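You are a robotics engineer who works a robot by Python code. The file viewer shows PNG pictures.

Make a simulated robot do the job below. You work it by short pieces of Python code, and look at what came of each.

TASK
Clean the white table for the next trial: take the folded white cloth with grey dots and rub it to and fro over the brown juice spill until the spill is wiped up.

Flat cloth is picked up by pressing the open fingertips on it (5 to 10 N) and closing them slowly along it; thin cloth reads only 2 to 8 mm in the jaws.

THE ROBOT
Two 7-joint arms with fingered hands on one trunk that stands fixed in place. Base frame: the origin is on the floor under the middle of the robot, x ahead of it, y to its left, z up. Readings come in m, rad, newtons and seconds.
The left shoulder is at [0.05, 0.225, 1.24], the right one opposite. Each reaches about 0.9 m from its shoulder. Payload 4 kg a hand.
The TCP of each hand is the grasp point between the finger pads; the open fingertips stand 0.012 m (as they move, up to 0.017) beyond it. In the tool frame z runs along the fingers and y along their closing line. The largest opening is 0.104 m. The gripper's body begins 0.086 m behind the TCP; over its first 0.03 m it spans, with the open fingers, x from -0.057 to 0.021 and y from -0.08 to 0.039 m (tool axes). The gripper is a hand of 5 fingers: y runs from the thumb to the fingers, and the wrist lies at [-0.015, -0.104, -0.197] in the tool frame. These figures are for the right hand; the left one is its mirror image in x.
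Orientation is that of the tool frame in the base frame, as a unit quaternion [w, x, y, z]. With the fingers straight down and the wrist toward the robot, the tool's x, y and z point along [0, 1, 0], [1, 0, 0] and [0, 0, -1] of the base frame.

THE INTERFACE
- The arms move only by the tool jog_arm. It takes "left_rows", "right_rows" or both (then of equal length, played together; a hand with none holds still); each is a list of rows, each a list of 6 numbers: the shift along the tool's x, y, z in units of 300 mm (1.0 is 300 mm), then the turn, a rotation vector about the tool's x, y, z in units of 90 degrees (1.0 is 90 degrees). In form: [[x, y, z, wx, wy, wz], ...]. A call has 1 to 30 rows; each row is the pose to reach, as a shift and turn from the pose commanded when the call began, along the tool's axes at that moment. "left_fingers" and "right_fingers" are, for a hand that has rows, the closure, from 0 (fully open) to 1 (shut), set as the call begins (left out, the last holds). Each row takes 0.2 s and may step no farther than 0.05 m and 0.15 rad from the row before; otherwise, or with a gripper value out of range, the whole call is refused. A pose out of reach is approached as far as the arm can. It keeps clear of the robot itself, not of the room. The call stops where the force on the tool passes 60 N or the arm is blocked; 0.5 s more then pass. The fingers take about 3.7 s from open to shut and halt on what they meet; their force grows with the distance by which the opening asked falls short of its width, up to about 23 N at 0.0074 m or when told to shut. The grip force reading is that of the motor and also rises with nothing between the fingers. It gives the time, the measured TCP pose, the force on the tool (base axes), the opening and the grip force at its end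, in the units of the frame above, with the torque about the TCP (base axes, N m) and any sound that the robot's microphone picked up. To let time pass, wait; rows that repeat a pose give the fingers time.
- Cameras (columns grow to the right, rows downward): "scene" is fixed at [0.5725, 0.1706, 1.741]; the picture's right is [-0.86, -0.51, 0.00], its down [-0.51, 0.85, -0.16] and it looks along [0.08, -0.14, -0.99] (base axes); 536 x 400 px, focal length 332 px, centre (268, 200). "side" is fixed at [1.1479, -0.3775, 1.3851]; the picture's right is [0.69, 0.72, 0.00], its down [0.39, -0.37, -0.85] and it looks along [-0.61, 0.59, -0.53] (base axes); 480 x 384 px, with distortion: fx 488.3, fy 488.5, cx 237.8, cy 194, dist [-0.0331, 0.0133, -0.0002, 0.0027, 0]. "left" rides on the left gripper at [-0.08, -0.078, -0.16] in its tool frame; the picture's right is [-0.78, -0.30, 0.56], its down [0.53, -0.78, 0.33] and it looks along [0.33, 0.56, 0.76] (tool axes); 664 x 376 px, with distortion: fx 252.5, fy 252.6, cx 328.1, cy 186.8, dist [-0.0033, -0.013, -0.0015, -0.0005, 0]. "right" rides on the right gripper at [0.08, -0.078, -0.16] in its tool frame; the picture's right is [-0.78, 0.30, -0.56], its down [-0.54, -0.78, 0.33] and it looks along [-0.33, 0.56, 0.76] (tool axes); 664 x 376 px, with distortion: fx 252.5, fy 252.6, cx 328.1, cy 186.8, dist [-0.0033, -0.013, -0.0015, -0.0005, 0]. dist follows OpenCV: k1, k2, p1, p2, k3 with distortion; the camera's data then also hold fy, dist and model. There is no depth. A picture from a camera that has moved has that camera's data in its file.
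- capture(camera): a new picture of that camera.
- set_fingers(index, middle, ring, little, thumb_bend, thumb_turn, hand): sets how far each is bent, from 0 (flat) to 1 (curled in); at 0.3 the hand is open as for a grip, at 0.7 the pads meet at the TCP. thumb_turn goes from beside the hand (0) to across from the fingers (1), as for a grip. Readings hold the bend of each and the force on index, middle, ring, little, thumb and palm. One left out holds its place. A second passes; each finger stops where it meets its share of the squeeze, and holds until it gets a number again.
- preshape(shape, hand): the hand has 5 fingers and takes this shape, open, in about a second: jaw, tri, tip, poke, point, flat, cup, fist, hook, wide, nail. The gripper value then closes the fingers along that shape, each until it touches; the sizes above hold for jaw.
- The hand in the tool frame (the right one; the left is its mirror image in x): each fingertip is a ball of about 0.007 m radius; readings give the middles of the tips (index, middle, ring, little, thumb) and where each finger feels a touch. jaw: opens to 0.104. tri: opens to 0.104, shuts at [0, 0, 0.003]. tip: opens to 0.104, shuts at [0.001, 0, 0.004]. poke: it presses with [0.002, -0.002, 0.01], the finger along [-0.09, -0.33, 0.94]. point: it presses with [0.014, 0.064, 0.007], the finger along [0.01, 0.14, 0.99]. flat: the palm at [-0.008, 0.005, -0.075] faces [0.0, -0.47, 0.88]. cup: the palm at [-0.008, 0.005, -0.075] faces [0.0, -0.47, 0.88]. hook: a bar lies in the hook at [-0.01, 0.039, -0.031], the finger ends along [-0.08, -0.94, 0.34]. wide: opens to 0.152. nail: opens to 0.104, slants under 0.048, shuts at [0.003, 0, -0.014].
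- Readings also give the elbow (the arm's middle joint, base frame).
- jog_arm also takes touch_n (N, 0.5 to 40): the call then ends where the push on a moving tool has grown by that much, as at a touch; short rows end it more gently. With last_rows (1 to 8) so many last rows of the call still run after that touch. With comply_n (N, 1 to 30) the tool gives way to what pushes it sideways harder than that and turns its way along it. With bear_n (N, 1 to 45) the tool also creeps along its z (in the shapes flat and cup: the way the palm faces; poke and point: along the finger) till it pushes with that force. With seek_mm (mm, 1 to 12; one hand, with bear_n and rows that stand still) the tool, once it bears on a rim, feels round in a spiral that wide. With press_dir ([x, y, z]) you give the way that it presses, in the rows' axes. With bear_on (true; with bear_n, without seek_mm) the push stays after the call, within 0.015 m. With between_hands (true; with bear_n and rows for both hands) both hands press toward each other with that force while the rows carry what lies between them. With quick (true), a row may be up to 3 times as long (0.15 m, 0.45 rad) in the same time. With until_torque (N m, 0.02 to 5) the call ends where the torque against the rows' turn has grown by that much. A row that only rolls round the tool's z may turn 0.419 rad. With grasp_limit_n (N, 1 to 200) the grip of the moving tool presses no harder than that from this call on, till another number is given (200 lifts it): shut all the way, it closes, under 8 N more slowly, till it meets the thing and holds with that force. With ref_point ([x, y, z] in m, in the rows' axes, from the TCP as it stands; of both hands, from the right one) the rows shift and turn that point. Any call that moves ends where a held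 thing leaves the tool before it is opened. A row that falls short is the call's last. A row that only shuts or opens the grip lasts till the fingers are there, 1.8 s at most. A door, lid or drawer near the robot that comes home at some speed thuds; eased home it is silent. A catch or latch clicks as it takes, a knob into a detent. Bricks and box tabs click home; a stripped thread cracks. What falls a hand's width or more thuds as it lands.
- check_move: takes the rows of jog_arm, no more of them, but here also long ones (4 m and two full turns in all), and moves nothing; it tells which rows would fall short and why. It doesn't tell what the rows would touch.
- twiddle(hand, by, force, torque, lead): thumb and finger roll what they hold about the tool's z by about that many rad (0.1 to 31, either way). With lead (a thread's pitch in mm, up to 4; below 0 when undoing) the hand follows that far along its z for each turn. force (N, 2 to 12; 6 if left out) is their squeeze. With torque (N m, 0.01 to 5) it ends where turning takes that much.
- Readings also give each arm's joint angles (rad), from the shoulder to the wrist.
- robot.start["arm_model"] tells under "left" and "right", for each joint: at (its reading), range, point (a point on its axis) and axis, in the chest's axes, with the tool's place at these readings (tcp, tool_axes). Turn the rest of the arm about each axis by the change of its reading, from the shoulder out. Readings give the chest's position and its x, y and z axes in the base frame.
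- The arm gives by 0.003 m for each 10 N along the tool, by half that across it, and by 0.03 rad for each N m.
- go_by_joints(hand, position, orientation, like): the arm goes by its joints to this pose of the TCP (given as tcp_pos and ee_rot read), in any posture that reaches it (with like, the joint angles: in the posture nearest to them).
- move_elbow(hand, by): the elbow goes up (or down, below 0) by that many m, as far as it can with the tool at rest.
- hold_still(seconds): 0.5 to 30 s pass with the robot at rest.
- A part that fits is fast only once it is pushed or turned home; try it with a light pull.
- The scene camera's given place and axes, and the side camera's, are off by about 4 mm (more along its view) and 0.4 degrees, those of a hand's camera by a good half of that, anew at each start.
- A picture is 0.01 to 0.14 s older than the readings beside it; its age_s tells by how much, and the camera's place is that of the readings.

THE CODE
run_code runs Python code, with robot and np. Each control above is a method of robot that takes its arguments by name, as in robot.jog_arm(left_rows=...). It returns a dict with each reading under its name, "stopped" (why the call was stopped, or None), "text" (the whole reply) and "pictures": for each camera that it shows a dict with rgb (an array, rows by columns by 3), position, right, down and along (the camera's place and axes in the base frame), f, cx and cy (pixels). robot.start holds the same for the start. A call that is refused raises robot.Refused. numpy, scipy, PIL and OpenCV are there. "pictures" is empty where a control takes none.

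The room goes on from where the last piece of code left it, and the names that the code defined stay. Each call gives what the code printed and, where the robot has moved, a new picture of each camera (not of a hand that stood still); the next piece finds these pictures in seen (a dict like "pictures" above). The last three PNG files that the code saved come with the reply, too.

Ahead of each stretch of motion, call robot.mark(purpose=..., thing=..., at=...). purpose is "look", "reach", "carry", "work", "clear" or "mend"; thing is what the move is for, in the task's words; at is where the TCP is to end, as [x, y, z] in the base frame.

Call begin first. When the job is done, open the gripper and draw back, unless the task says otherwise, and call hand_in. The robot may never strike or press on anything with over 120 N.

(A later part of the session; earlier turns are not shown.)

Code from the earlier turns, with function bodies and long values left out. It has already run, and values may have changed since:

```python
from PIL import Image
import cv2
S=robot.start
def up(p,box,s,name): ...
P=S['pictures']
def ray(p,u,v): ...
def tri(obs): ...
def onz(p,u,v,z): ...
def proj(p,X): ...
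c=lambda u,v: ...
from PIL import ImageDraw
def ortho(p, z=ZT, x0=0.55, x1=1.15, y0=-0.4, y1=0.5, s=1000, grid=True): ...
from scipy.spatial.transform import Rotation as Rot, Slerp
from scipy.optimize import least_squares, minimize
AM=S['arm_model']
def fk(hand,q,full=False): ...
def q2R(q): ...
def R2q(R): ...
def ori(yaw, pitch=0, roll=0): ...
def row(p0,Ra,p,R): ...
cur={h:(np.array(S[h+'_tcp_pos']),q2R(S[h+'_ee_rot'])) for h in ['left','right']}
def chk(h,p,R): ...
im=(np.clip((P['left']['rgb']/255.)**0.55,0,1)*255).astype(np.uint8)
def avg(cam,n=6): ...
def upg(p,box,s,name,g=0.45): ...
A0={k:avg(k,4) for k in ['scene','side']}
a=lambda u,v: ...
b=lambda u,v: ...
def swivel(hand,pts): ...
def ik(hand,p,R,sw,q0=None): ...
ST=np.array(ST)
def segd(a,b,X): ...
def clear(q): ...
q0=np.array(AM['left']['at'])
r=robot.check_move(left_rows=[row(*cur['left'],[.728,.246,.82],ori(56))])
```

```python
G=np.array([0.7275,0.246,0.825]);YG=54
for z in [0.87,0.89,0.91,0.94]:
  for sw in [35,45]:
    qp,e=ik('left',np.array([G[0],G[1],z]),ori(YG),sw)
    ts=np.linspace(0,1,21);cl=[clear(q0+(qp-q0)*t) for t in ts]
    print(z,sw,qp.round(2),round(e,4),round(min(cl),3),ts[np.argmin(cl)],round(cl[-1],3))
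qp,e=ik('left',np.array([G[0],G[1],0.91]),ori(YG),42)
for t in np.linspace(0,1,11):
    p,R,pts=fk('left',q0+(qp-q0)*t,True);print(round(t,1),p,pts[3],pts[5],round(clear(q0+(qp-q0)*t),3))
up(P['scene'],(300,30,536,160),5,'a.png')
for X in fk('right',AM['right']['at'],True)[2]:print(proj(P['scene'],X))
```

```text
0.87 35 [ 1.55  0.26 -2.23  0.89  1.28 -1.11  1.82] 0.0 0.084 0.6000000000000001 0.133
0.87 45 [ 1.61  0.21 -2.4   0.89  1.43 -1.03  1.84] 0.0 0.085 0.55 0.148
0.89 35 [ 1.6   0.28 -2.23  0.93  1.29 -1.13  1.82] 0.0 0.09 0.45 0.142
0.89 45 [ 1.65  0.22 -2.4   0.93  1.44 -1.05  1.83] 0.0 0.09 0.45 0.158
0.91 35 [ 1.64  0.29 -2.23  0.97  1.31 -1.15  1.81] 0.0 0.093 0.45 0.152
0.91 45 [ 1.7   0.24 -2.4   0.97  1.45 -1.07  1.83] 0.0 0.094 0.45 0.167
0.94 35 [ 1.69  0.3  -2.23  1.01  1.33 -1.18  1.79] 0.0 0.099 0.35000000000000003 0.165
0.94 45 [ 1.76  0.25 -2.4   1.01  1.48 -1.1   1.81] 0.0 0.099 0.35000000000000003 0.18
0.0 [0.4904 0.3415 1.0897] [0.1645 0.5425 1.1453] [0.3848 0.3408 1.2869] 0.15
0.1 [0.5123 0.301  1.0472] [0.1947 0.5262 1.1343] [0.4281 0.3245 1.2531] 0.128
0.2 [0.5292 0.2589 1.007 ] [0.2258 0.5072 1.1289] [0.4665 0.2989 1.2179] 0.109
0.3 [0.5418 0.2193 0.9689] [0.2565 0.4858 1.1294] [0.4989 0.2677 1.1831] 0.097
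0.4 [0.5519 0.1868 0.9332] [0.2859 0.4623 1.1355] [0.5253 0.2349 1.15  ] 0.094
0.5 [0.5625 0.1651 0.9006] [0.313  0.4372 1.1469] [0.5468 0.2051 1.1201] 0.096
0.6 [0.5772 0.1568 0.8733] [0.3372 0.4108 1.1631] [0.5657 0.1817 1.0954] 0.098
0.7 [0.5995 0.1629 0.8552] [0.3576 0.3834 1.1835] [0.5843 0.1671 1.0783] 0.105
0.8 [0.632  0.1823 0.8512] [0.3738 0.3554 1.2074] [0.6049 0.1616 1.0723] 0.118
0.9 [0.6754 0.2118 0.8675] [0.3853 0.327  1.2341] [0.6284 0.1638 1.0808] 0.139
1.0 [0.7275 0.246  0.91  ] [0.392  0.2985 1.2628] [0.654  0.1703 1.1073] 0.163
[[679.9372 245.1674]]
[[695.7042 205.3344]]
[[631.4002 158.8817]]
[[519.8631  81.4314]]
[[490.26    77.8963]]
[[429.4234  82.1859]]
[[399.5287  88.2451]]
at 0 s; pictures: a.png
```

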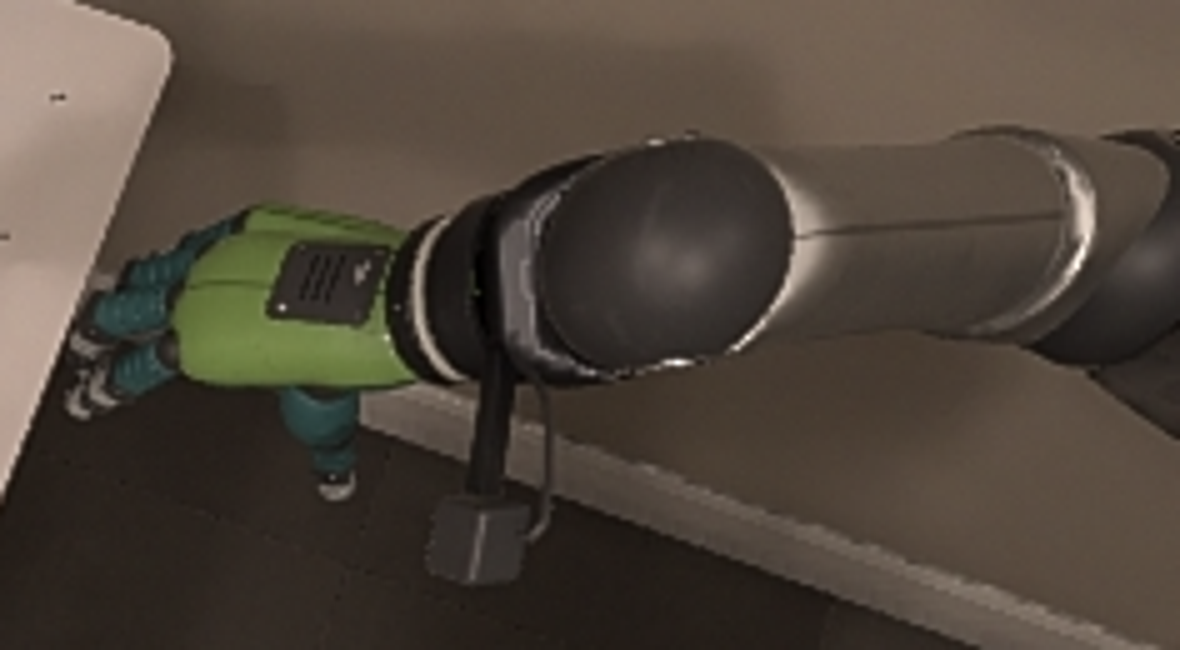

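```python
p0=cur['left'][0];pg=np.array([G[0],G[1],0.90])
for f,fz,yw in [(0.4,0.3,25),(0.5,0.4,20),(0.5,0.4,35),(0.65,0.5,25),(0.65,0.5,40),(0.8,0.6,40)]:
  for sw in [15,25,38]:
    pv=p0+(pg-p0)*[f,f,fz]
    qv,e=ik('left',pv,ori(yw),sw)
    ts=np.linspace(0,1,21);ps=np.array([fk('left',q0+(qv-q0)*t)[0] for t in ts])
    print(pv,yw,sw,qv.round(2),round(e,4),'clr',round(min(clear(q0+(qv-q0)*t) for t in ts),3),'dev',round(max(segd(p0,pv,x[None]) for x in ps),3),'dip',round(pv[2]-ps[:,2].min(),3),fk('left',qv,True)[2][3])
```

```text
[0.5854 0.303  1.0322] 25 15 [ 1.9   0.96 -2.03  1.87  1.04 -1.22  1.48] 0.0 clr 0.145 dev 0.056 dip 0.001 [0.2569 0.5011 1.3018]
[0.5854 0.303  1.0322] 25 25 [ 2.09  0.88 -2.29  1.87  1.11 -1.09  1.56] 0.0 clr 0.143 dev 0.085 dip 0.006 [0.2596 0.4858 1.3446]
[0.5854 0.303  1.0322] 25 38 [ 2.26  0.75 -2.56  1.87  1.19 -0.92  1.65] 0.0 clr 0.139 dev 0.13 dip 0.019 [0.2642 0.4552 1.3949]
[0.609  0.2935 1.0133] 20 15 [ 1.83  0.92 -2.    1.78  1.02 -1.13  1.4 ] 0.0 clr 0.142 dev 0.055 dip 0.0 [0.2719 0.4919 1.2892]
[0.609  0.2935 1.0133] 20 25 [ 2.    0.85 -2.25  1.78  1.09 -1.01  1.47] 0.0 clr 0.141 dev 0.084 dip 0.005 [0.2761 0.4772 1.3303]
[0.609  0.2935 1.0133] 20 38 [ 2.17  0.72 -2.52  1.78  1.17 -0.85  1.57] 0.0 clr 0.137 dev 0.128 dip 0.017 [0.2822 0.448  1.3787]
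[0.609  0.2935 1.0133] 35 15 [ 1.8   0.85 -1.97  1.75  1.02 -1.31  1.64] 0.0 clr 0.138 dev 0.058 dip 0.003 [0.2903 0.4756 1.2884]
[0.609  0.2935 1.0133] 35 25 [ 1.97  0.78 -2.21  1.75  1.1  -1.19  1.71] 0.0 clr 0.137 dev 0.087 dip 0.008 [0.2935 0.4609 1.3289]
[0.609  0.2935 1.0133] 35 38 [ 2.13  0.67 -2.47  1.75  1.21 -1.03  1.79] 0.0 clr 0.134 dev 0.131 dip 0.022 [0.2979 0.4318 1.3767]
[0.6446 0.2792 0.9944] 25 15 [ 1.73  0.8  -1.94  1.63  1.01 -1.16  1.46] 0.0 clr 0.132 dev 0.058 dip 0.002 [0.3055 0.4625 1.2745]
[0.6446 0.2792 0.9944] 25 25 [ 1.88  0.74 -2.17  1.63  1.09 -1.05  1.53] 0.0 clr 0.132 dev 0.086 dip 0.008 [0.3099 0.4488 1.3125]
[0.6446 0.2792 0.9944] 25 38 [ 2.04  0.63 -2.43  1.63  1.19 -0.89  1.62] 0.0 clr 0.13 dev 0.129 dip 0.022 [0.3156 0.4215 1.3572]
[0.6446 0.2792 0.9944] 40 15 [ 1.72  0.73 -1.93  1.58  1.01 -1.33  1.69] 0.0 clr 0.127 dev 0.063 dip 0.006 [0.322  0.4436 1.2731]
[0.6446 0.2792 0.9944] 40 25 [ 1.86  0.67 -2.14  1.58  1.12 -1.22  1.75] 0.0 clr 0.128 dev 0.091 dip 0.013 [0.3255 0.4301 1.3101]
[0.6446 0.2792 0.9944] 40 38 [ 2.01  0.57 -2.39  1.58  1.24 -1.07  1.82] 0.0 clr 0.126 dev 0.134 dip 0.027 [0.3296 0.4032 1.3537]
[0.6801 0.265  0.9755] 40 15 [ 1.65  0.62 -1.9   1.41  1.01 -1.29  1.64] 0.0 clr 0.117 dev 0.067 dip 0.01 [0.3449 0.4138 1.2573]
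[0.6801 0.265  0.9755] 40 25 [ 1.77  0.58 -2.1   1.41  1.12 -1.19  1.7 ] 0.0 clr 0.119 dev 0.095 dip 0.018 [0.3486 0.4015 1.2905]
[0.6801 0.265  0.9755] 40 38 [ 1.9   0.49 -2.35  1.41  1.27 -1.05  1.76] 0.0 clr 0.118 dev 0.137 dip 0.034 [0.3528 0.3772 1.3296]
at 0 s; pictures: none, as the robot has not moved
```

```python
last=S
def upd(r):
    global last
    last=r
    for h in ['left','right']:
        if h+'_tcp_pos' in r: cur[h]=(np.array(r[h+'_tcp_pos']),q2R(r[h+'_ee_rot']))
    return r
def rep(r,h='left'):
    q=np.array(r[h+'_joint angles']);pts=fk(h,q,True)[2]
    print('t',r['clock'],'stop',r['stopped'],'tcp',r[h+'_tcp_pos'],'F',r[h+'_wrist_force'],'w',r[h+'_width'],'g',r[h+'_gripper_force'],'ff',r[h+'_finger forces'],'\n   q',q,'elbow',r[h+'_elbow'],'sw',round(swivel(h,pts),1),'clr',round(clear(q),3) if h=='left' else '')
def line(pa,Ra,pb,Rb,n=None,step=0.035,ang=0.11,ease=True):
    d=np.linalg.norm(np.array(pb)-pa);rv=Rot.from_matrix(Ra.T@Rb).as_rotvec()
    if n is None:n=max(1,int(np.ceil(max(d/step,np.linalg.norm(rv)/ang))))
    ts=np.arange(1,n+1)/n
    if ease and n>3: ts=0.5*ts+0.5*(1-np.cos(np.pi*ts))/2
    return [(pa+(np.array(pb)-pa)*t,Ra@Rot.from_rotvec(rv*t).as_matrix()) for t in ts]
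def go(h,poses,base=None,**kw):
    b=cur[h] if base is None else base
    r=upd(robot.jog_arm(**{h+'_rows':[row(*b,p,R) for p,R in poses]},**kw));rep(r,h);return r
robot.mark(purpose='reach',thing='folded white cloth with grey dots',at=[float(G[0]),float(G[1]),0.825])
pv=np.array([0.63,0.285,1.0]);qv,e=ik('left',pv,ori(32),28)
r=upd(robot.go_by_joints(hand='left',position=list(pv),orientation=R2q(ori(32)),like=list(qv)));rep(r)
if r['stopped'] is None and clear(r['left_joint angles'])>0.14:
    r=go('left',line(*cur['left'],[G[0]-0.01,G[1]+0.003,0.93],ori(YG-3)),left_fingers=0.3)
```

```text
t 3.4 stop None tcp [0.6286, 0.2847, 1.0004] F [-0.3, 0.0, 0.3] w 0.1036 g 0.0 ff [0.1, 0.0, 0.1, 0.0, 0.0, 0.1] 
   q [ 1.902  0.749 -2.168  1.67   1.093 -1.148  1.642] elbow [0.3063, 0.4495, 1.3154] sw 24.5 clr 0.203
t 4.7 stop None tcp [0.7204, 0.2506, 0.9306] F [-0.3, 0.2, -0.6] w 0.0675 g 0.1 ff [0.0, 0.0, 0.1, 0.1, 0.1, 0.0] 
   q [ 1.641  0.38  -2.107  1.073  1.194 -1.204  1.772] elbow [0.3821, 0.3384, 1.2534] sw 27.6 clr 0.152
at 5 s; pictures: scene, left, side
```

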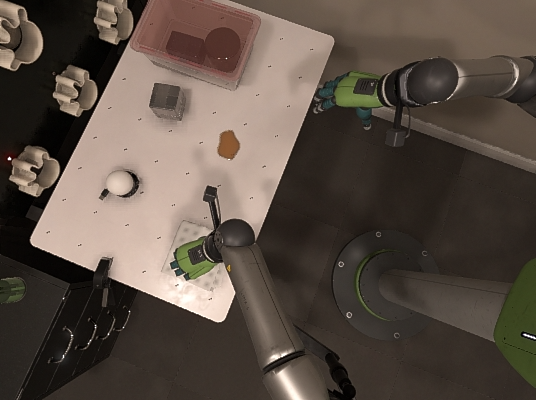

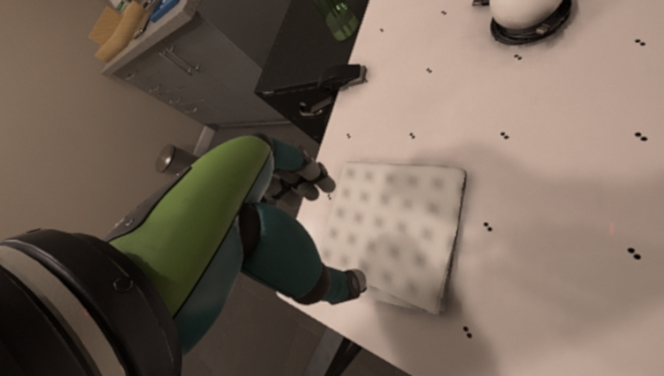

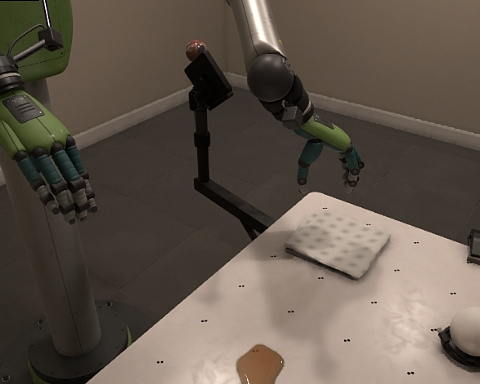

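```python
print(last['left_fingertips'],last['left_ee_rot'])
upg(seen['scene'],(270,310,380,400),8,'a.png')
up(seen['side'],(160,0,320,130),6,'b.png')
im=ortho(seen['left'],z=0.815,x0=0.6,x1=0.9,y0=0.1,y1=0.42,s=2500);d=ImageDraw.Draw(im)
for t in last['left_fingertips']:
    X=G+ori(YG)@np.array(t);u,v=(0.42-X[1])*2500,(0.9-X[0])*2500;d.ellipse([u-17,v-17,u+17,v+17],outline='red')
im.save('c.png')
```

```text
[[-0.006, 0.0401, 0.0038], [0.0108, 0.0429, 0.0038], [0.0273, 0.0438, 0.0003], [0.0425, 0.0455, -0.0139], [-0.0001, -0.0372, 0.0044]] [0.001, 0.334, 0.942, 0.0]
at 5 s; pictures: a.png, b.png, c.png
```

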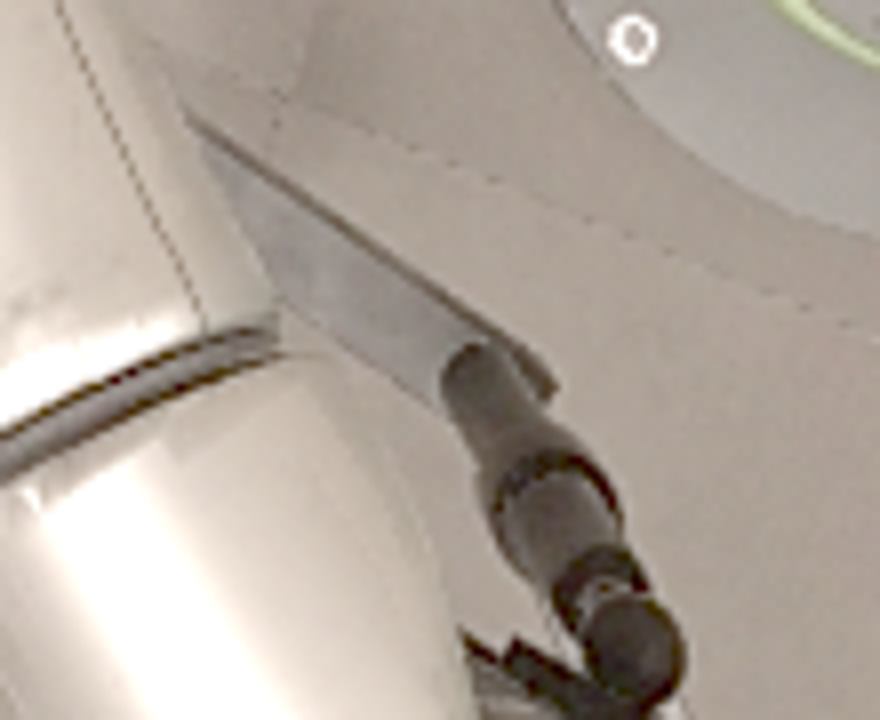

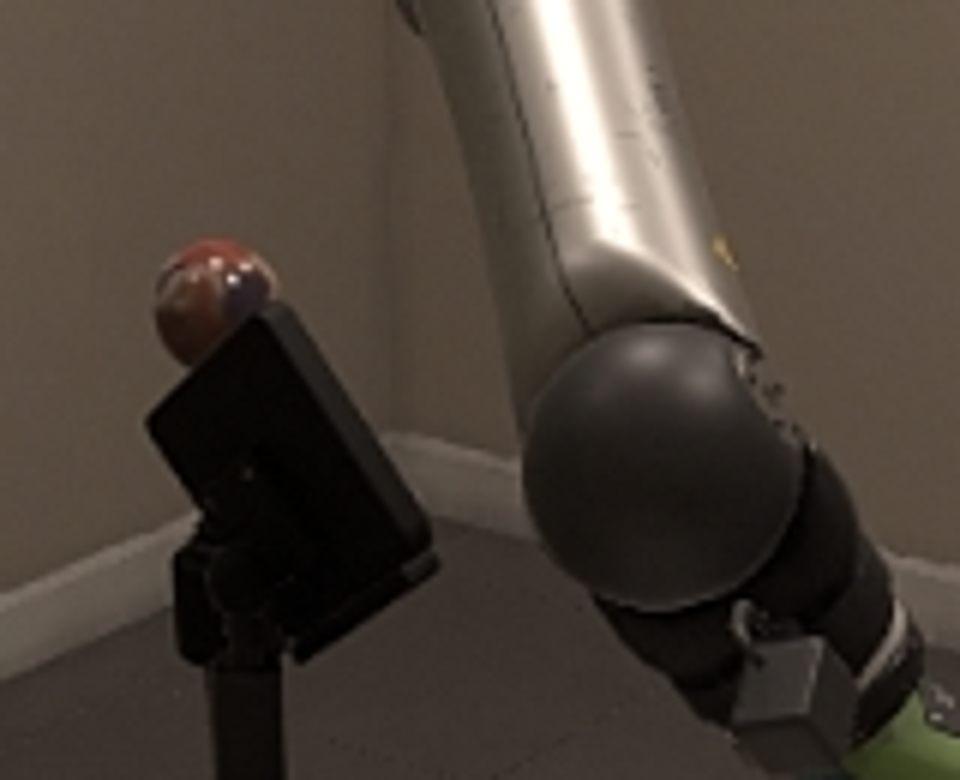

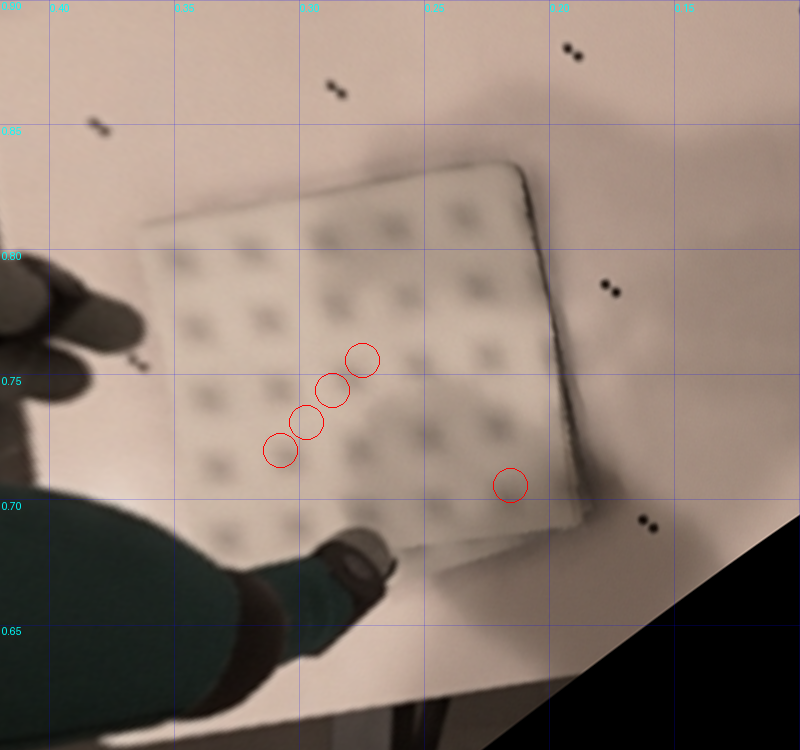

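```python
G=np.array([0.731,0.246,0.825])
r=go('left',line(*cur['left'],[G[0],G[1],0.845],ori(YG),n=5))
if r['stopped'] is None and clear(r['left_joint angles'])>0.095:
    r=go('left',line(*cur['left'],[G[0],G[1],0.812],ori(YG),n=8,ease=False),touch_n=4)
    print(r['text'])
```

```text
t 6.1 stop None tcp [0.7323, 0.2449, 0.8452] F [0.4, 0.6, -0.2] w 0.0722 g 0.0 ff [0.0, 0.1, 0.0, 0.0, 0.0, 0.0] 
   q [ 1.456  0.244 -2.121  0.798  1.185 -1.115  1.789] elbow [0.3918, 0.2941, 1.1889] sw 29.0 clr 0.111
t 7.7 stop stopped in row 6 (left hand): the force on the tool changed by as much as was asked; the commanded pose now lies on the row's line, as far along as the tool got tcp [0.7302, 0.2449, 0.8323] F [-0.8, -0.3, 2.8] w 0.0723 g 0.0 ff [0.0, 2.0, 0.0, 0.1, 0.0, 0.0] 
   q [ 1.428  0.237 -2.114  0.775  1.168 -1.101  1.792] elbow [0.3876, 0.2923, 1.1788] sw 28.5 clr 0.104
clock: 7.7
left_tcp_pos: [0.7302, 0.2449, 0.8323]
left_ee_rot: [0.002, 0.307, 0.952, 0.002]
left_wrist_force: [-0.8, -0.3, 2.8]
left_ft_torque: [0.09, -0.04, 0.02]
left_width: 0.0723
left_gripper_force: 0.0
left_shape: jaw
left_bend: [0.42, 0.42, 0.42, 0.43, 0.43, 0.99]
left_finger forces: [0.0, 2.0, 0.0, 0.1, 0.0, 0.0]
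left_fingertips: [[-0.0055, 0.0444, 0.004], [0.0108, 0.0422, 0.004], [0.0273, 0.0438, 0.0003], [0.0419, 0.0437, -0.0131], [0.0001, -0.0453, 0.0025]]
left_touch: [-, [0.009, 0.0448, 0.0116], -, -, -]
left_joint angles: [1.428, 0.237, -2.114, 0.775, 1.168, -1.101, 1.792]
left_elbow: [0.3876, 0.2923, 1.1788]
right_tcp_pos: [0.5889, -0.1693, 1.0409]
right_ee_rot: [0.001, 0.652, 0.758, -0.001]
right_wrist_force: [0.2, 0.3, 0.3]
right_ft_torque: [0.0, 0.02, -0.02]
right_width: 0.1036
right_gripper_force: 0.1
right_shape: jaw
right_bend: [0.3, 0.3, 0.3, 0.3, 0.3, 0.97]
right_finger forces: [0.0, 0.0, 0.1, 0.0, 0.0, 0.1]
right_fingertips: [[0.0058, 0.0581, 0.003], [-0.0116, 0.0589, 0.0044], [-0.0282, 0.0602, -0.0006], [-0.0437, 0.0567, -0.019], [0.0001, -0.0588, 0.0021]]
right_joint angles: [0.942, 0.618, -0.724, 1.861, 0.726, -1.595, 0.639]
right_elbow: [0.2991, -0.4136, 1.0801]
left joints allow a turn about the tool's z of: [1.047, -0.349]
chest position: [-0.0002, -0.0003, 1.2407]
chest axes: [[1.0, 0.0, 0.0001], [0.0, 1.0, 0.0], [-0.0001, 0.0, 1.0]]
stopped in row 6 (left hand): the force on the tool changed by as much as was asked; the commanded pose now lies on the row's line, as far along as the tool got
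at 8 s; pictures: scene, left, side
```

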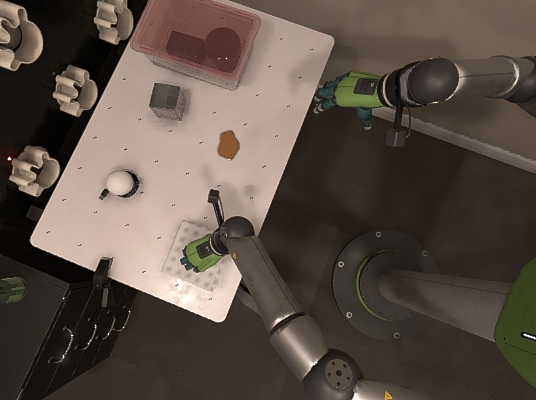

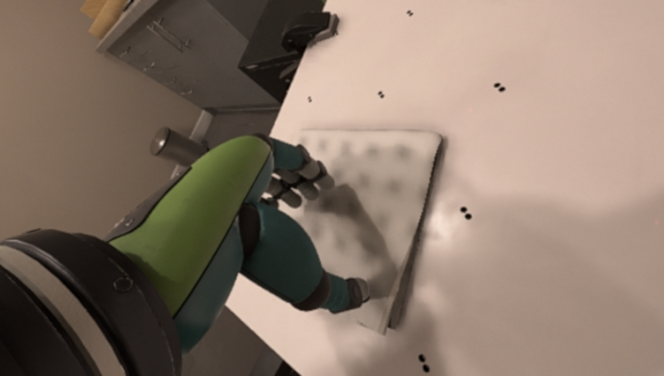

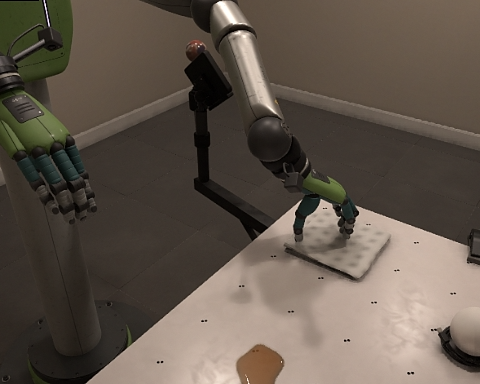

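```python
Z6=[0,0,0,0,0,0]
r=upd(robot.jog_arm(left_rows=[Z6]*4,bear_n=8));rep(r);print(r['left_touch'],r['left_ft_torque'],r['left_fingertips'],r['text'].split('\n')[-2:])
```

```text
t 9.0 stop None tcp [0.7306, 0.2452, 0.8318] F [-0.5, 0.7, 9.2] w 0.0715 g 0.1 ff [0.1, 7.5, 0.0, 0.0, 1.3, 0.0] 
   q [ 1.422  0.232 -2.112  0.764  1.166 -1.103  1.789] elbow [0.3897, 0.2905, 1.1785] sw 28.4 clr 0.103
[None, [0.0082, 0.0439, 0.0122], None, None, [-0.0039, -0.051, 0.0111]] [0.27, -0.12, 0.01] [[-0.0064, 0.0431, 0.0044], [0.0116, 0.0437, 0.0029], [0.0273, 0.0438, 0.0003], [0.0419, 0.0437, -0.0131], [0.0001, -0.0453, 0.0025]] ['chest position: [-0.001, -0.0013, 1.2413]', 'chest axes: [[1.0, 0.0, 0.0005], [0.0, 1.0, 0.0002], [-0.0005, -0.0002, 1.0]]']
at 9 s; pictures: scene, side
```

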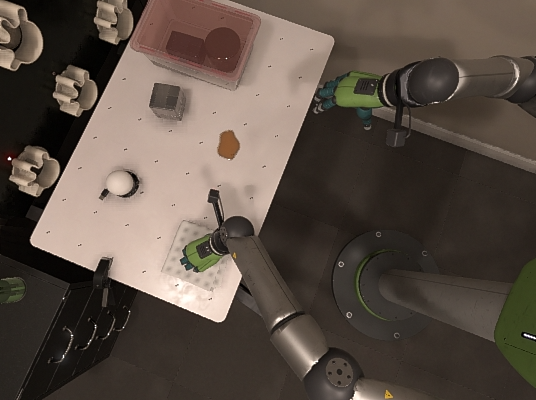

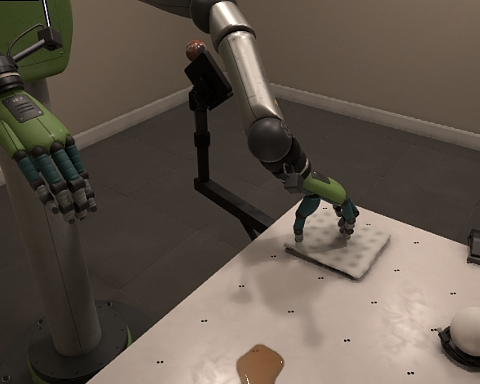

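```python
p,R=cur['left']
rows=[row(p,ori(YG),p,ori(YG,1.2))]*16
r=upd(robot.jog_arm(left_rows=rows,left_fingers=1.0,bear_n=8));rep(r);print(r.get('left_touch'),r['left_ft_torque'],r['left_fingertips'],r['left_bend'])
```

```text
t 12.7 stop None tcp [0.7309, 0.2436, 0.833] F [-1.8, -1.2, 7.5] w 0.002 g 0.2 ff [0.1, 0.0, 0.0, 0.0, 8.4, 0.0] 
   q [ 1.428  0.236 -2.115  0.785  1.154 -1.107  1.81 ] elbow [0.3878, 0.2907, 1.1801] sw 28.5 clr 0.104
[None, None, None, None, [-0.0034, -0.0194, 0.0131]] [-0.2, 0.05, 0.06] [[-0.0057, 0.0034, 0.0039], [0.0108, 0.0029, 0.0036], [0.0274, 0.0042, -0.0005], [0.0431, 0.0423, -0.014], [0.0, -0.0149, 0.0022]] [0.7, 0.71, 0.71, 0.44, 0.66, 1.0]
at 13 s; pictures: scene, left, side
```

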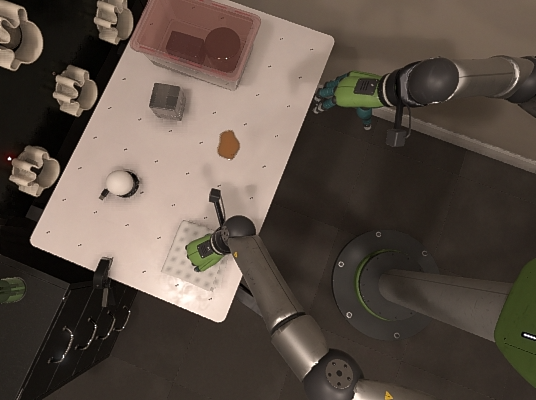

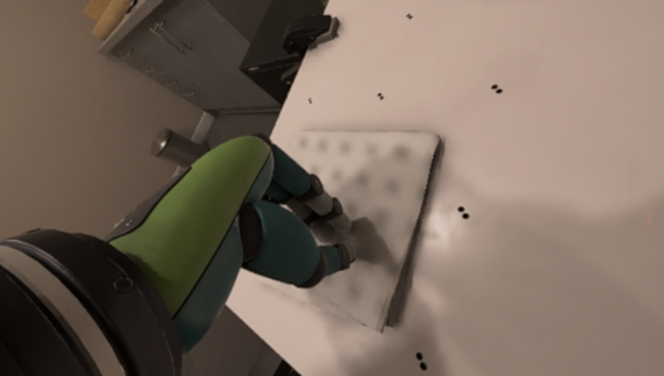

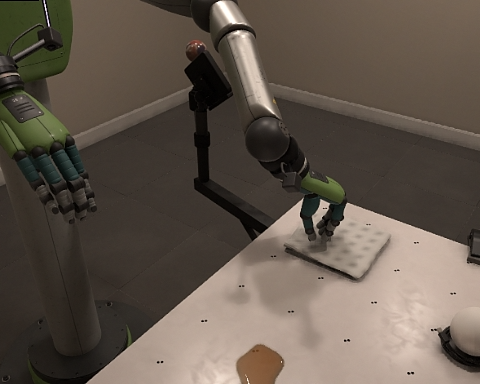

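```python
print(last['text'])
up(seen['left'],(250,110,480,350),4,'a.png')
up(seen['side'],(265,180,415,300),7,'b.png')
up(P['side'],(265,180,415,300),7,'c.png')
```

```text
clock: 12.7
left_tcp_pos: [0.7309, 0.2436, 0.833]
left_ee_rot: [0.005, 0.307, 0.952, 0.007]
left_wrist_force: [-1.8, -1.2, 7.5]
left_mean force: [-0.9, -1.45, 8.45]
left_ft_torque: [-0.2, 0.05, 0.06]
left_width: 0.002
left_gripper_force: 0.2
left_shape: jaw
left_bend: [0.7, 0.71, 0.71, 0.44, 0.66, 1.0]
left_finger forces: [0.1, 0.0, 0.0, 0.0, 8.4, 0.0]
left_fingertips: [[-0.0057, 0.0034, 0.0039], [0.0108, 0.0029, 0.0036], [0.0274, 0.0042, -0.0005], [0.0431, 0.0423, -0.014], [0.0, -0.0149, 0.0022]]
left_touch: [-, -, -, -, [-0.0034, -0.0194, 0.0131]]
left_joint angles: [1.428, 0.236, -2.115, 0.785, 1.154, -1.107, 1.81]
left_elbow: [0.3878, 0.2907, 1.1801]
right_tcp_pos: [0.5885, -0.1694, 1.0411]
right_ee_rot: [0.001, 0.652, 0.758, -0.001]
right_wrist_force: [-0.1, 0.2, -0.4]
right_mean force: [0.01, 0.18, 0.08]
right_ft_torque: [0.01, -0.02, 0.0]
right_width: 0.1036
right_gripper_force: 0.1
right_shape: jaw
right_bend: [0.3, 0.3, 0.3, 0.3, 0.3, 0.97]
right_finger forces: [0.0, 0.1, 0.0, 0.1, 0.1, 0.0]
right_fingertips: [[0.0058, 0.0581, 0.003], [-0.0116, 0.0589, 0.0044], [-0.0282, 0.0602, -0.0006], [-0.0437, 0.0567, -0.019], [0.0001, -0.0588, 0.0021]]
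right_joint angles: [0.942, 0.618, -0.724, 1.861, 0.726, -1.595, 0.639]
right_elbow: [0.2991, -0.4136, 1.0801]
left joints allow a turn about the tool's z of: [1.047, -0.349]
chest position: [-0.0009, -0.0014, 1.2413]
chest axes: [[1.0, 0.0, 0.0005], [0.0, 1.0, 0.0003], [-0.0005, -0.0003, 1.0]]
at 13 s; pictures: a.png, b.png, c.png
```

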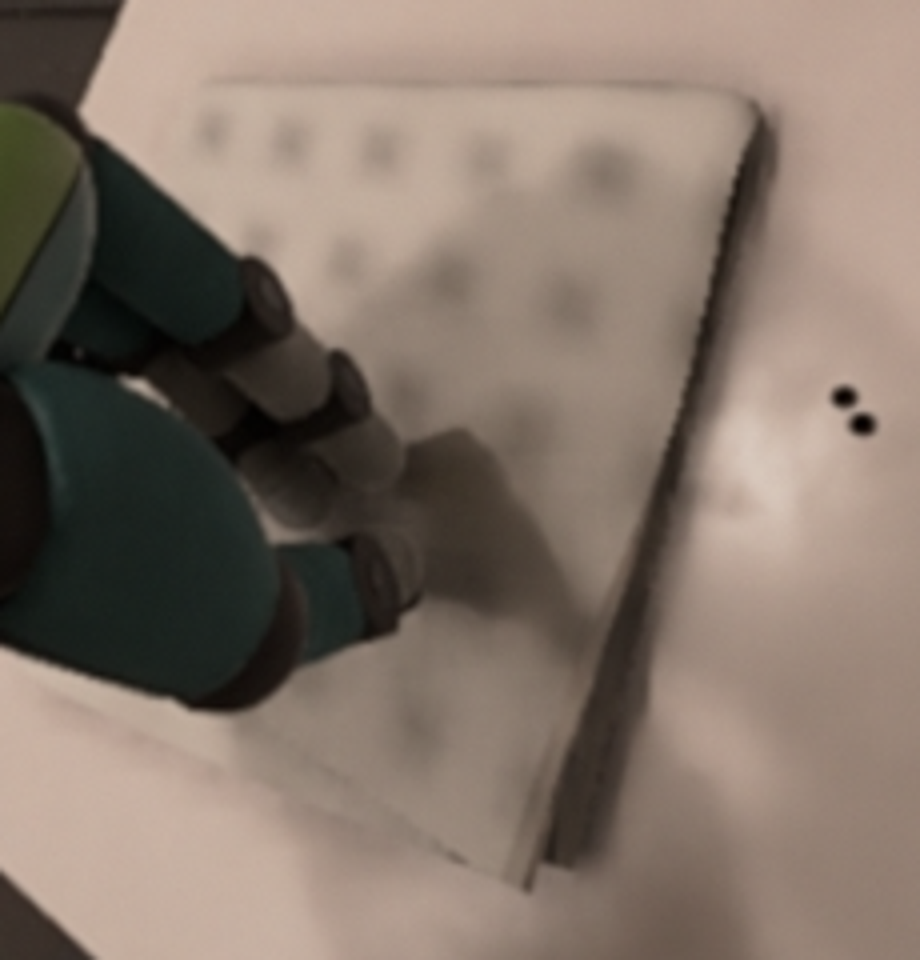

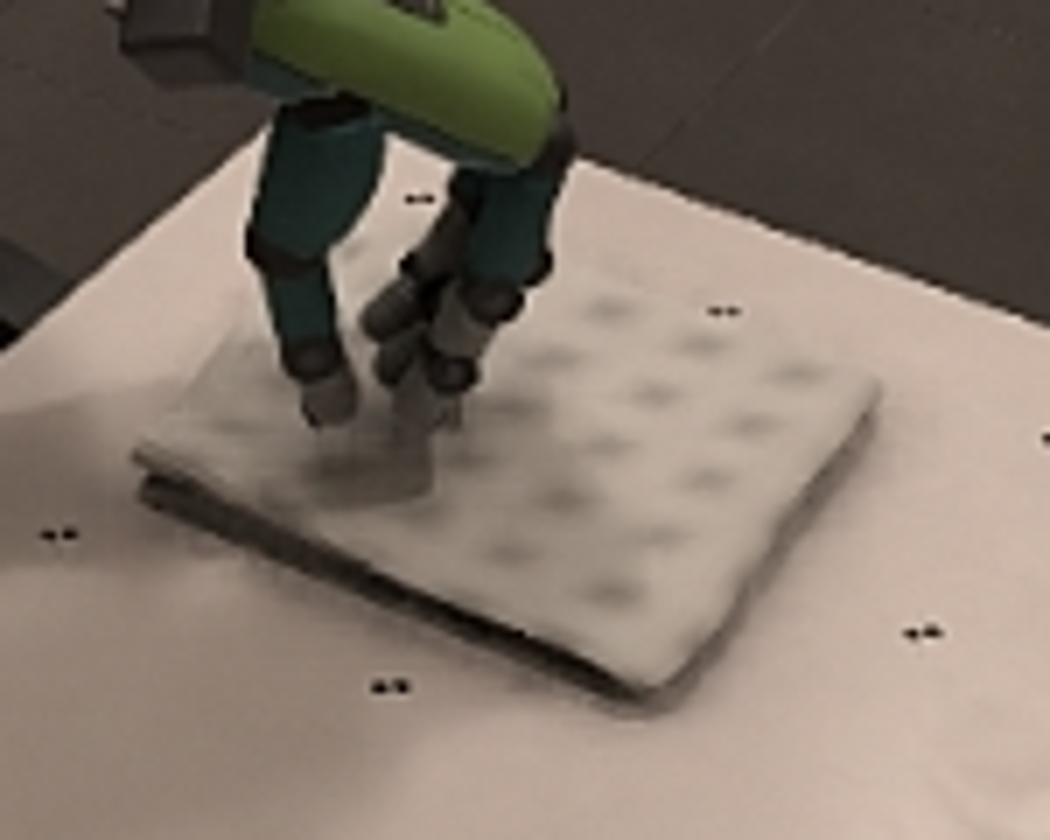

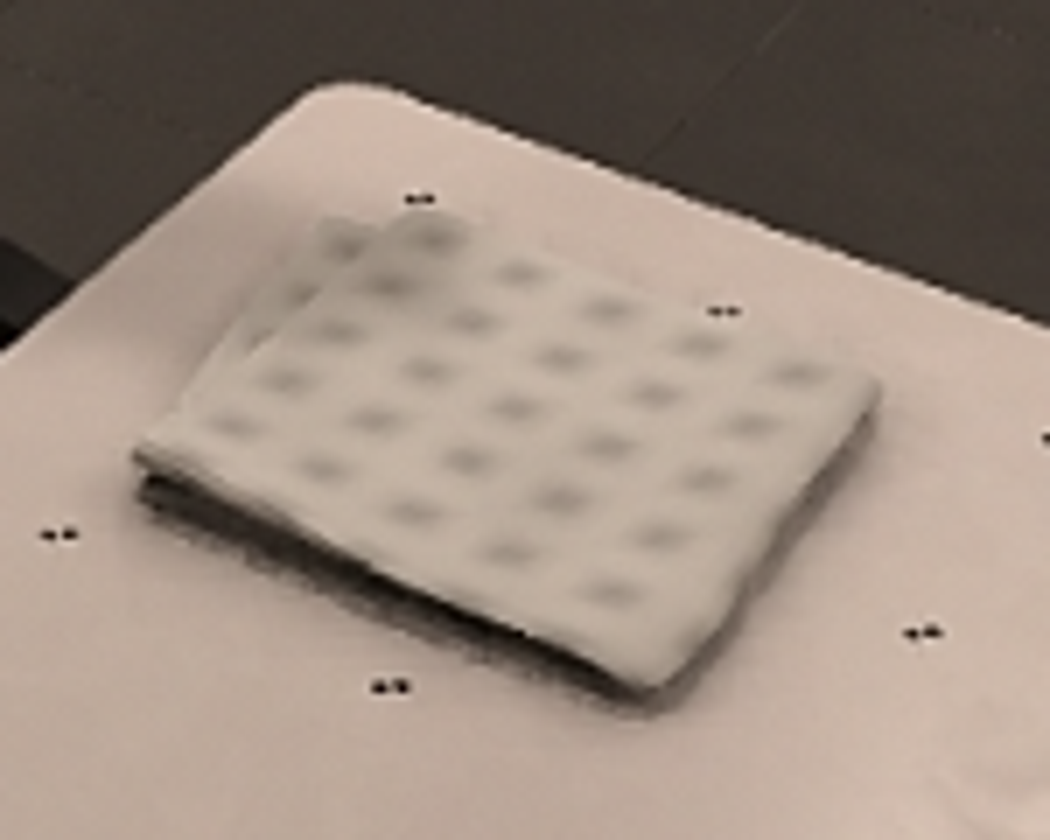

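```python
r=robot.capture(camera='left');print(r['text'])
A={k:avg(k,4) for k in ['left','side']}
up(A['left'],(280,170,420,320),7,'a.png')
up(A['side'],(280,195,370,275),12,'b.png')
```

```text
taken
at 13 s; pictures: a.png, b.png
```

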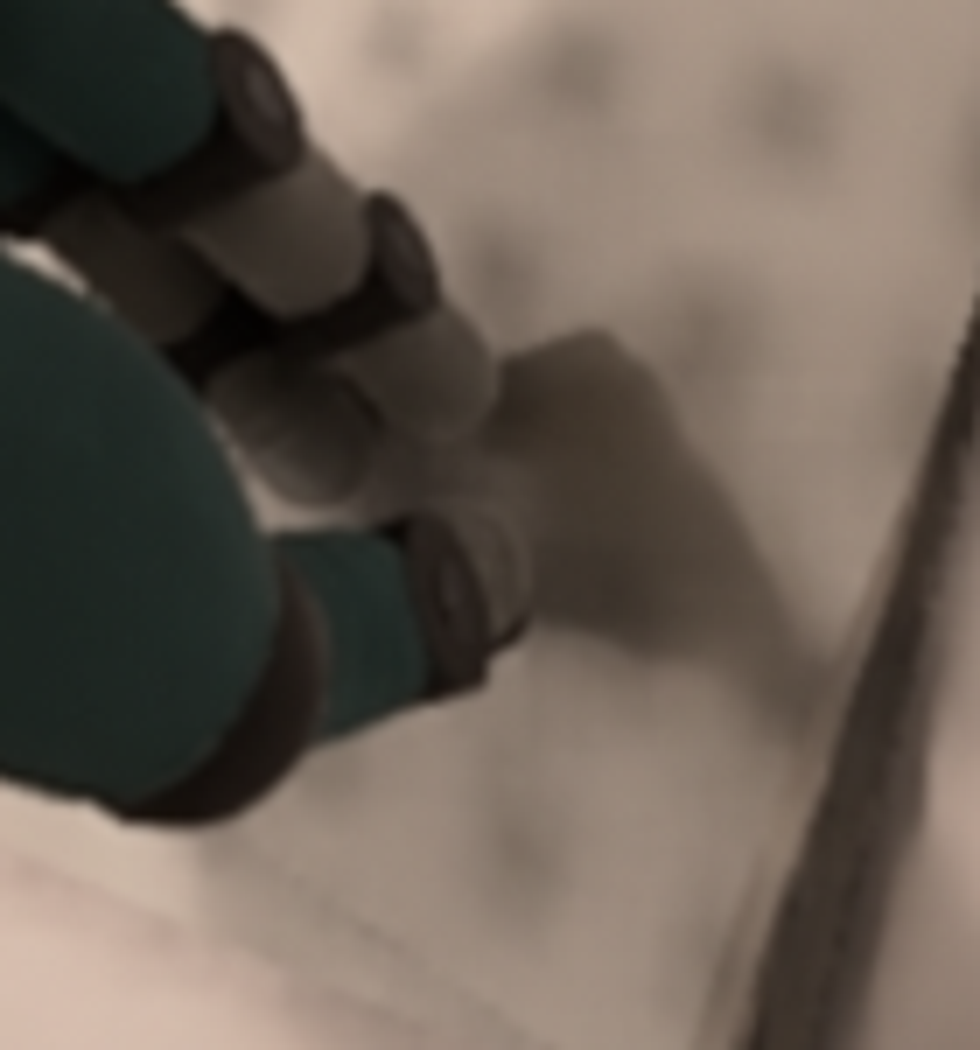

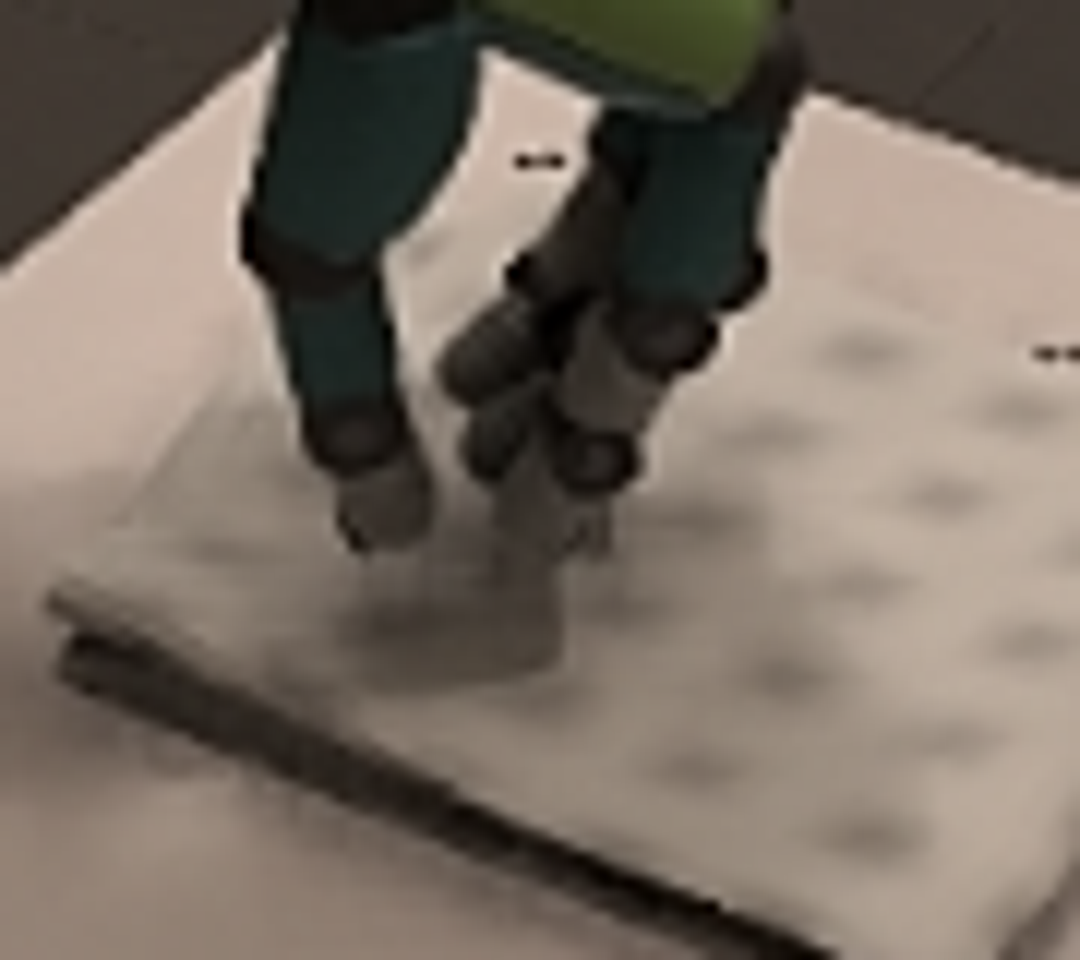

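```python
r=upd(robot.hold_still(seconds=0.6));rep(r);print(r['text'])
```

```text
t 13.3 stop None tcp [0.7307, 0.2431, 0.8337] F [-1.6, -3.4, 10.2] w 0.0001 g 12.0 ff [0.1, 0.1, 0.0, 0.1, 9.8, 0.0] 
   q [ 1.429  0.236 -2.115  0.787  1.152 -1.107  1.812] elbow [0.3878, 0.2907, 1.1801] sw 28.5 clr 0.105
clock: 13.3
left_tcp_pos: [0.7307, 0.2431, 0.8337]
left_ee_rot: [0.005, 0.308, 0.951, 0.007]
left_wrist_force: [-1.6, -3.4, 10.2]
left_mean force: [-1.43, -2.82, 8.36]
left_ft_torque: [-0.17, 0.05, 0.01]
left_width: 0.0001
left_gripper_force: 12.0
left_shape: jaw
left_bend: [0.7, 0.71, 0.71, 0.44, 0.7, 1.0]
left_finger forces: [0.1, 0.1, 0.0, 0.1, 9.8, 0.0]
left_fingertips: [[-0.0057, 0.0034, 0.0039], [0.0108, 0.0029, 0.0036], [0.0274, 0.0042, -0.0005], [0.0431, 0.0423, -0.014], [0.0003, -0.0102, 0.0051]]
left_touch: [-, -, -, -, [-0.0033, -0.0152, 0.0131]]
left_joint angles: [1.429, 0.236, -2.115, 0.787, 1.152, -1.107, 1.812]
left_elbow: [0.3878, 0.2907, 1.1801]
right_tcp_pos: [0.5884, -0.1694, 1.0412]
right_ee_rot: [0.001, 0.652, 0.758, -0.001]
right_wrist_force: [1.2, -0.6, 0.1]
right_mean force: [0.2, 0.0, 0.15]
right_ft_torque: [-0.01, -0.01, 0.0]
right_width: 0.1036
right_gripper_force: 0.0
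right_shape: jaw
right_bend: [0.3, 0.3, 0.3, 0.3, 0.3, 0.97]
right_finger forces: [0.1, 0.0, 0.0, 0.0, 0.0, 0.0]
right_fingertips: [[0.0058, 0.0581, 0.003], [-0.0116, 0.0589, 0.0044], [-0.0282, 0.0602, -0.0006], [-0.0437, 0.0567, -0.019], [0.0001, -0.0588, 0.0021]]
right_joint angles: [0.942, 0.618, -0.724, 1.861, 0.726, -1.595, 0.639]
right_elbow: [0.2991, -0.4136, 1.0801]
chest position: [-0.0011, -0.0015, 1.2413]
chest axes: [[1.0, -0.0001, 0.0006], [0.0001, 1.0, 0.0003], [-0.0006, -0.0003, 1.0]]
at 13 s; pictures: scene, side
```

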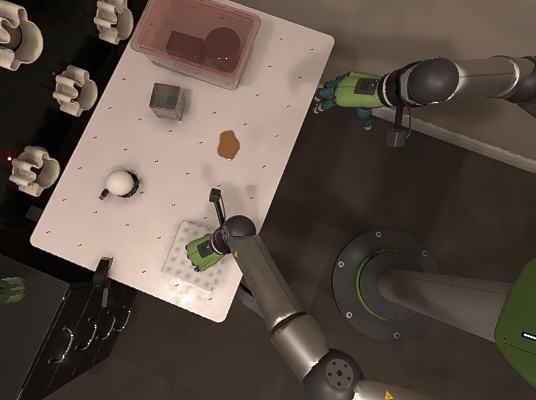

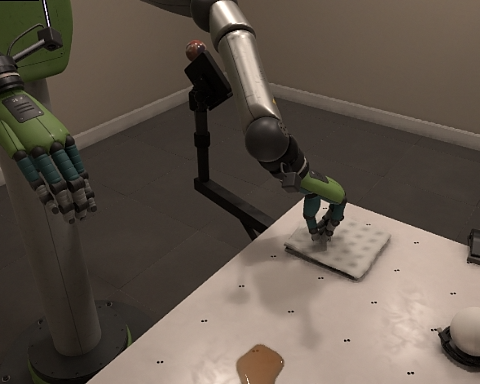

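```python
A={k:avg(k,4) for k in ['left','side','scene']}
def pair(p1,p2,box,s,name):
    ims=[]
    g1=p1['rgb'].astype(float);g2=p2['rgb'].astype(float)
    for g in (g1,g2):
        im=Image.fromarray(np.clip((g-60)*1.6,0,255).astype(np.uint8)).crop(box);ims.append(im.resize((im.width*s,im.height*s),Image.BICUBIC))
    hp=lambda g:(lambda l:l-cv2.GaussianBlur(l,(0,0),3))(np.log(g.mean(2)+10))
    h1,h2=hp(g1),hp(g2)
    im=Image.fromarray(np.clip(128+np.stack([h1,h2,h2],2)*900,0,255).astype(np.uint8)).crop(box);ims.append(im.resize((im.width*s,im.height*s),Image.BICUBIC))
    W=ims[0].width;o=Image.new('RGB',(W*3,ims[0].height))
    for i,im in enumerate(ims):o.paste(im,(i*W,0))
    o.save(name)
pair(A0['side'],A['side'],(275,195,400,290),5,'a.png')
pair(A0['scene'],A['scene'],(155,210,240,300),7,'b.png')
up(A['left'],(250,110,480,350),4,'c.png')
```

```text
at 13 s; pictures: a.png, b.png, c.png
```

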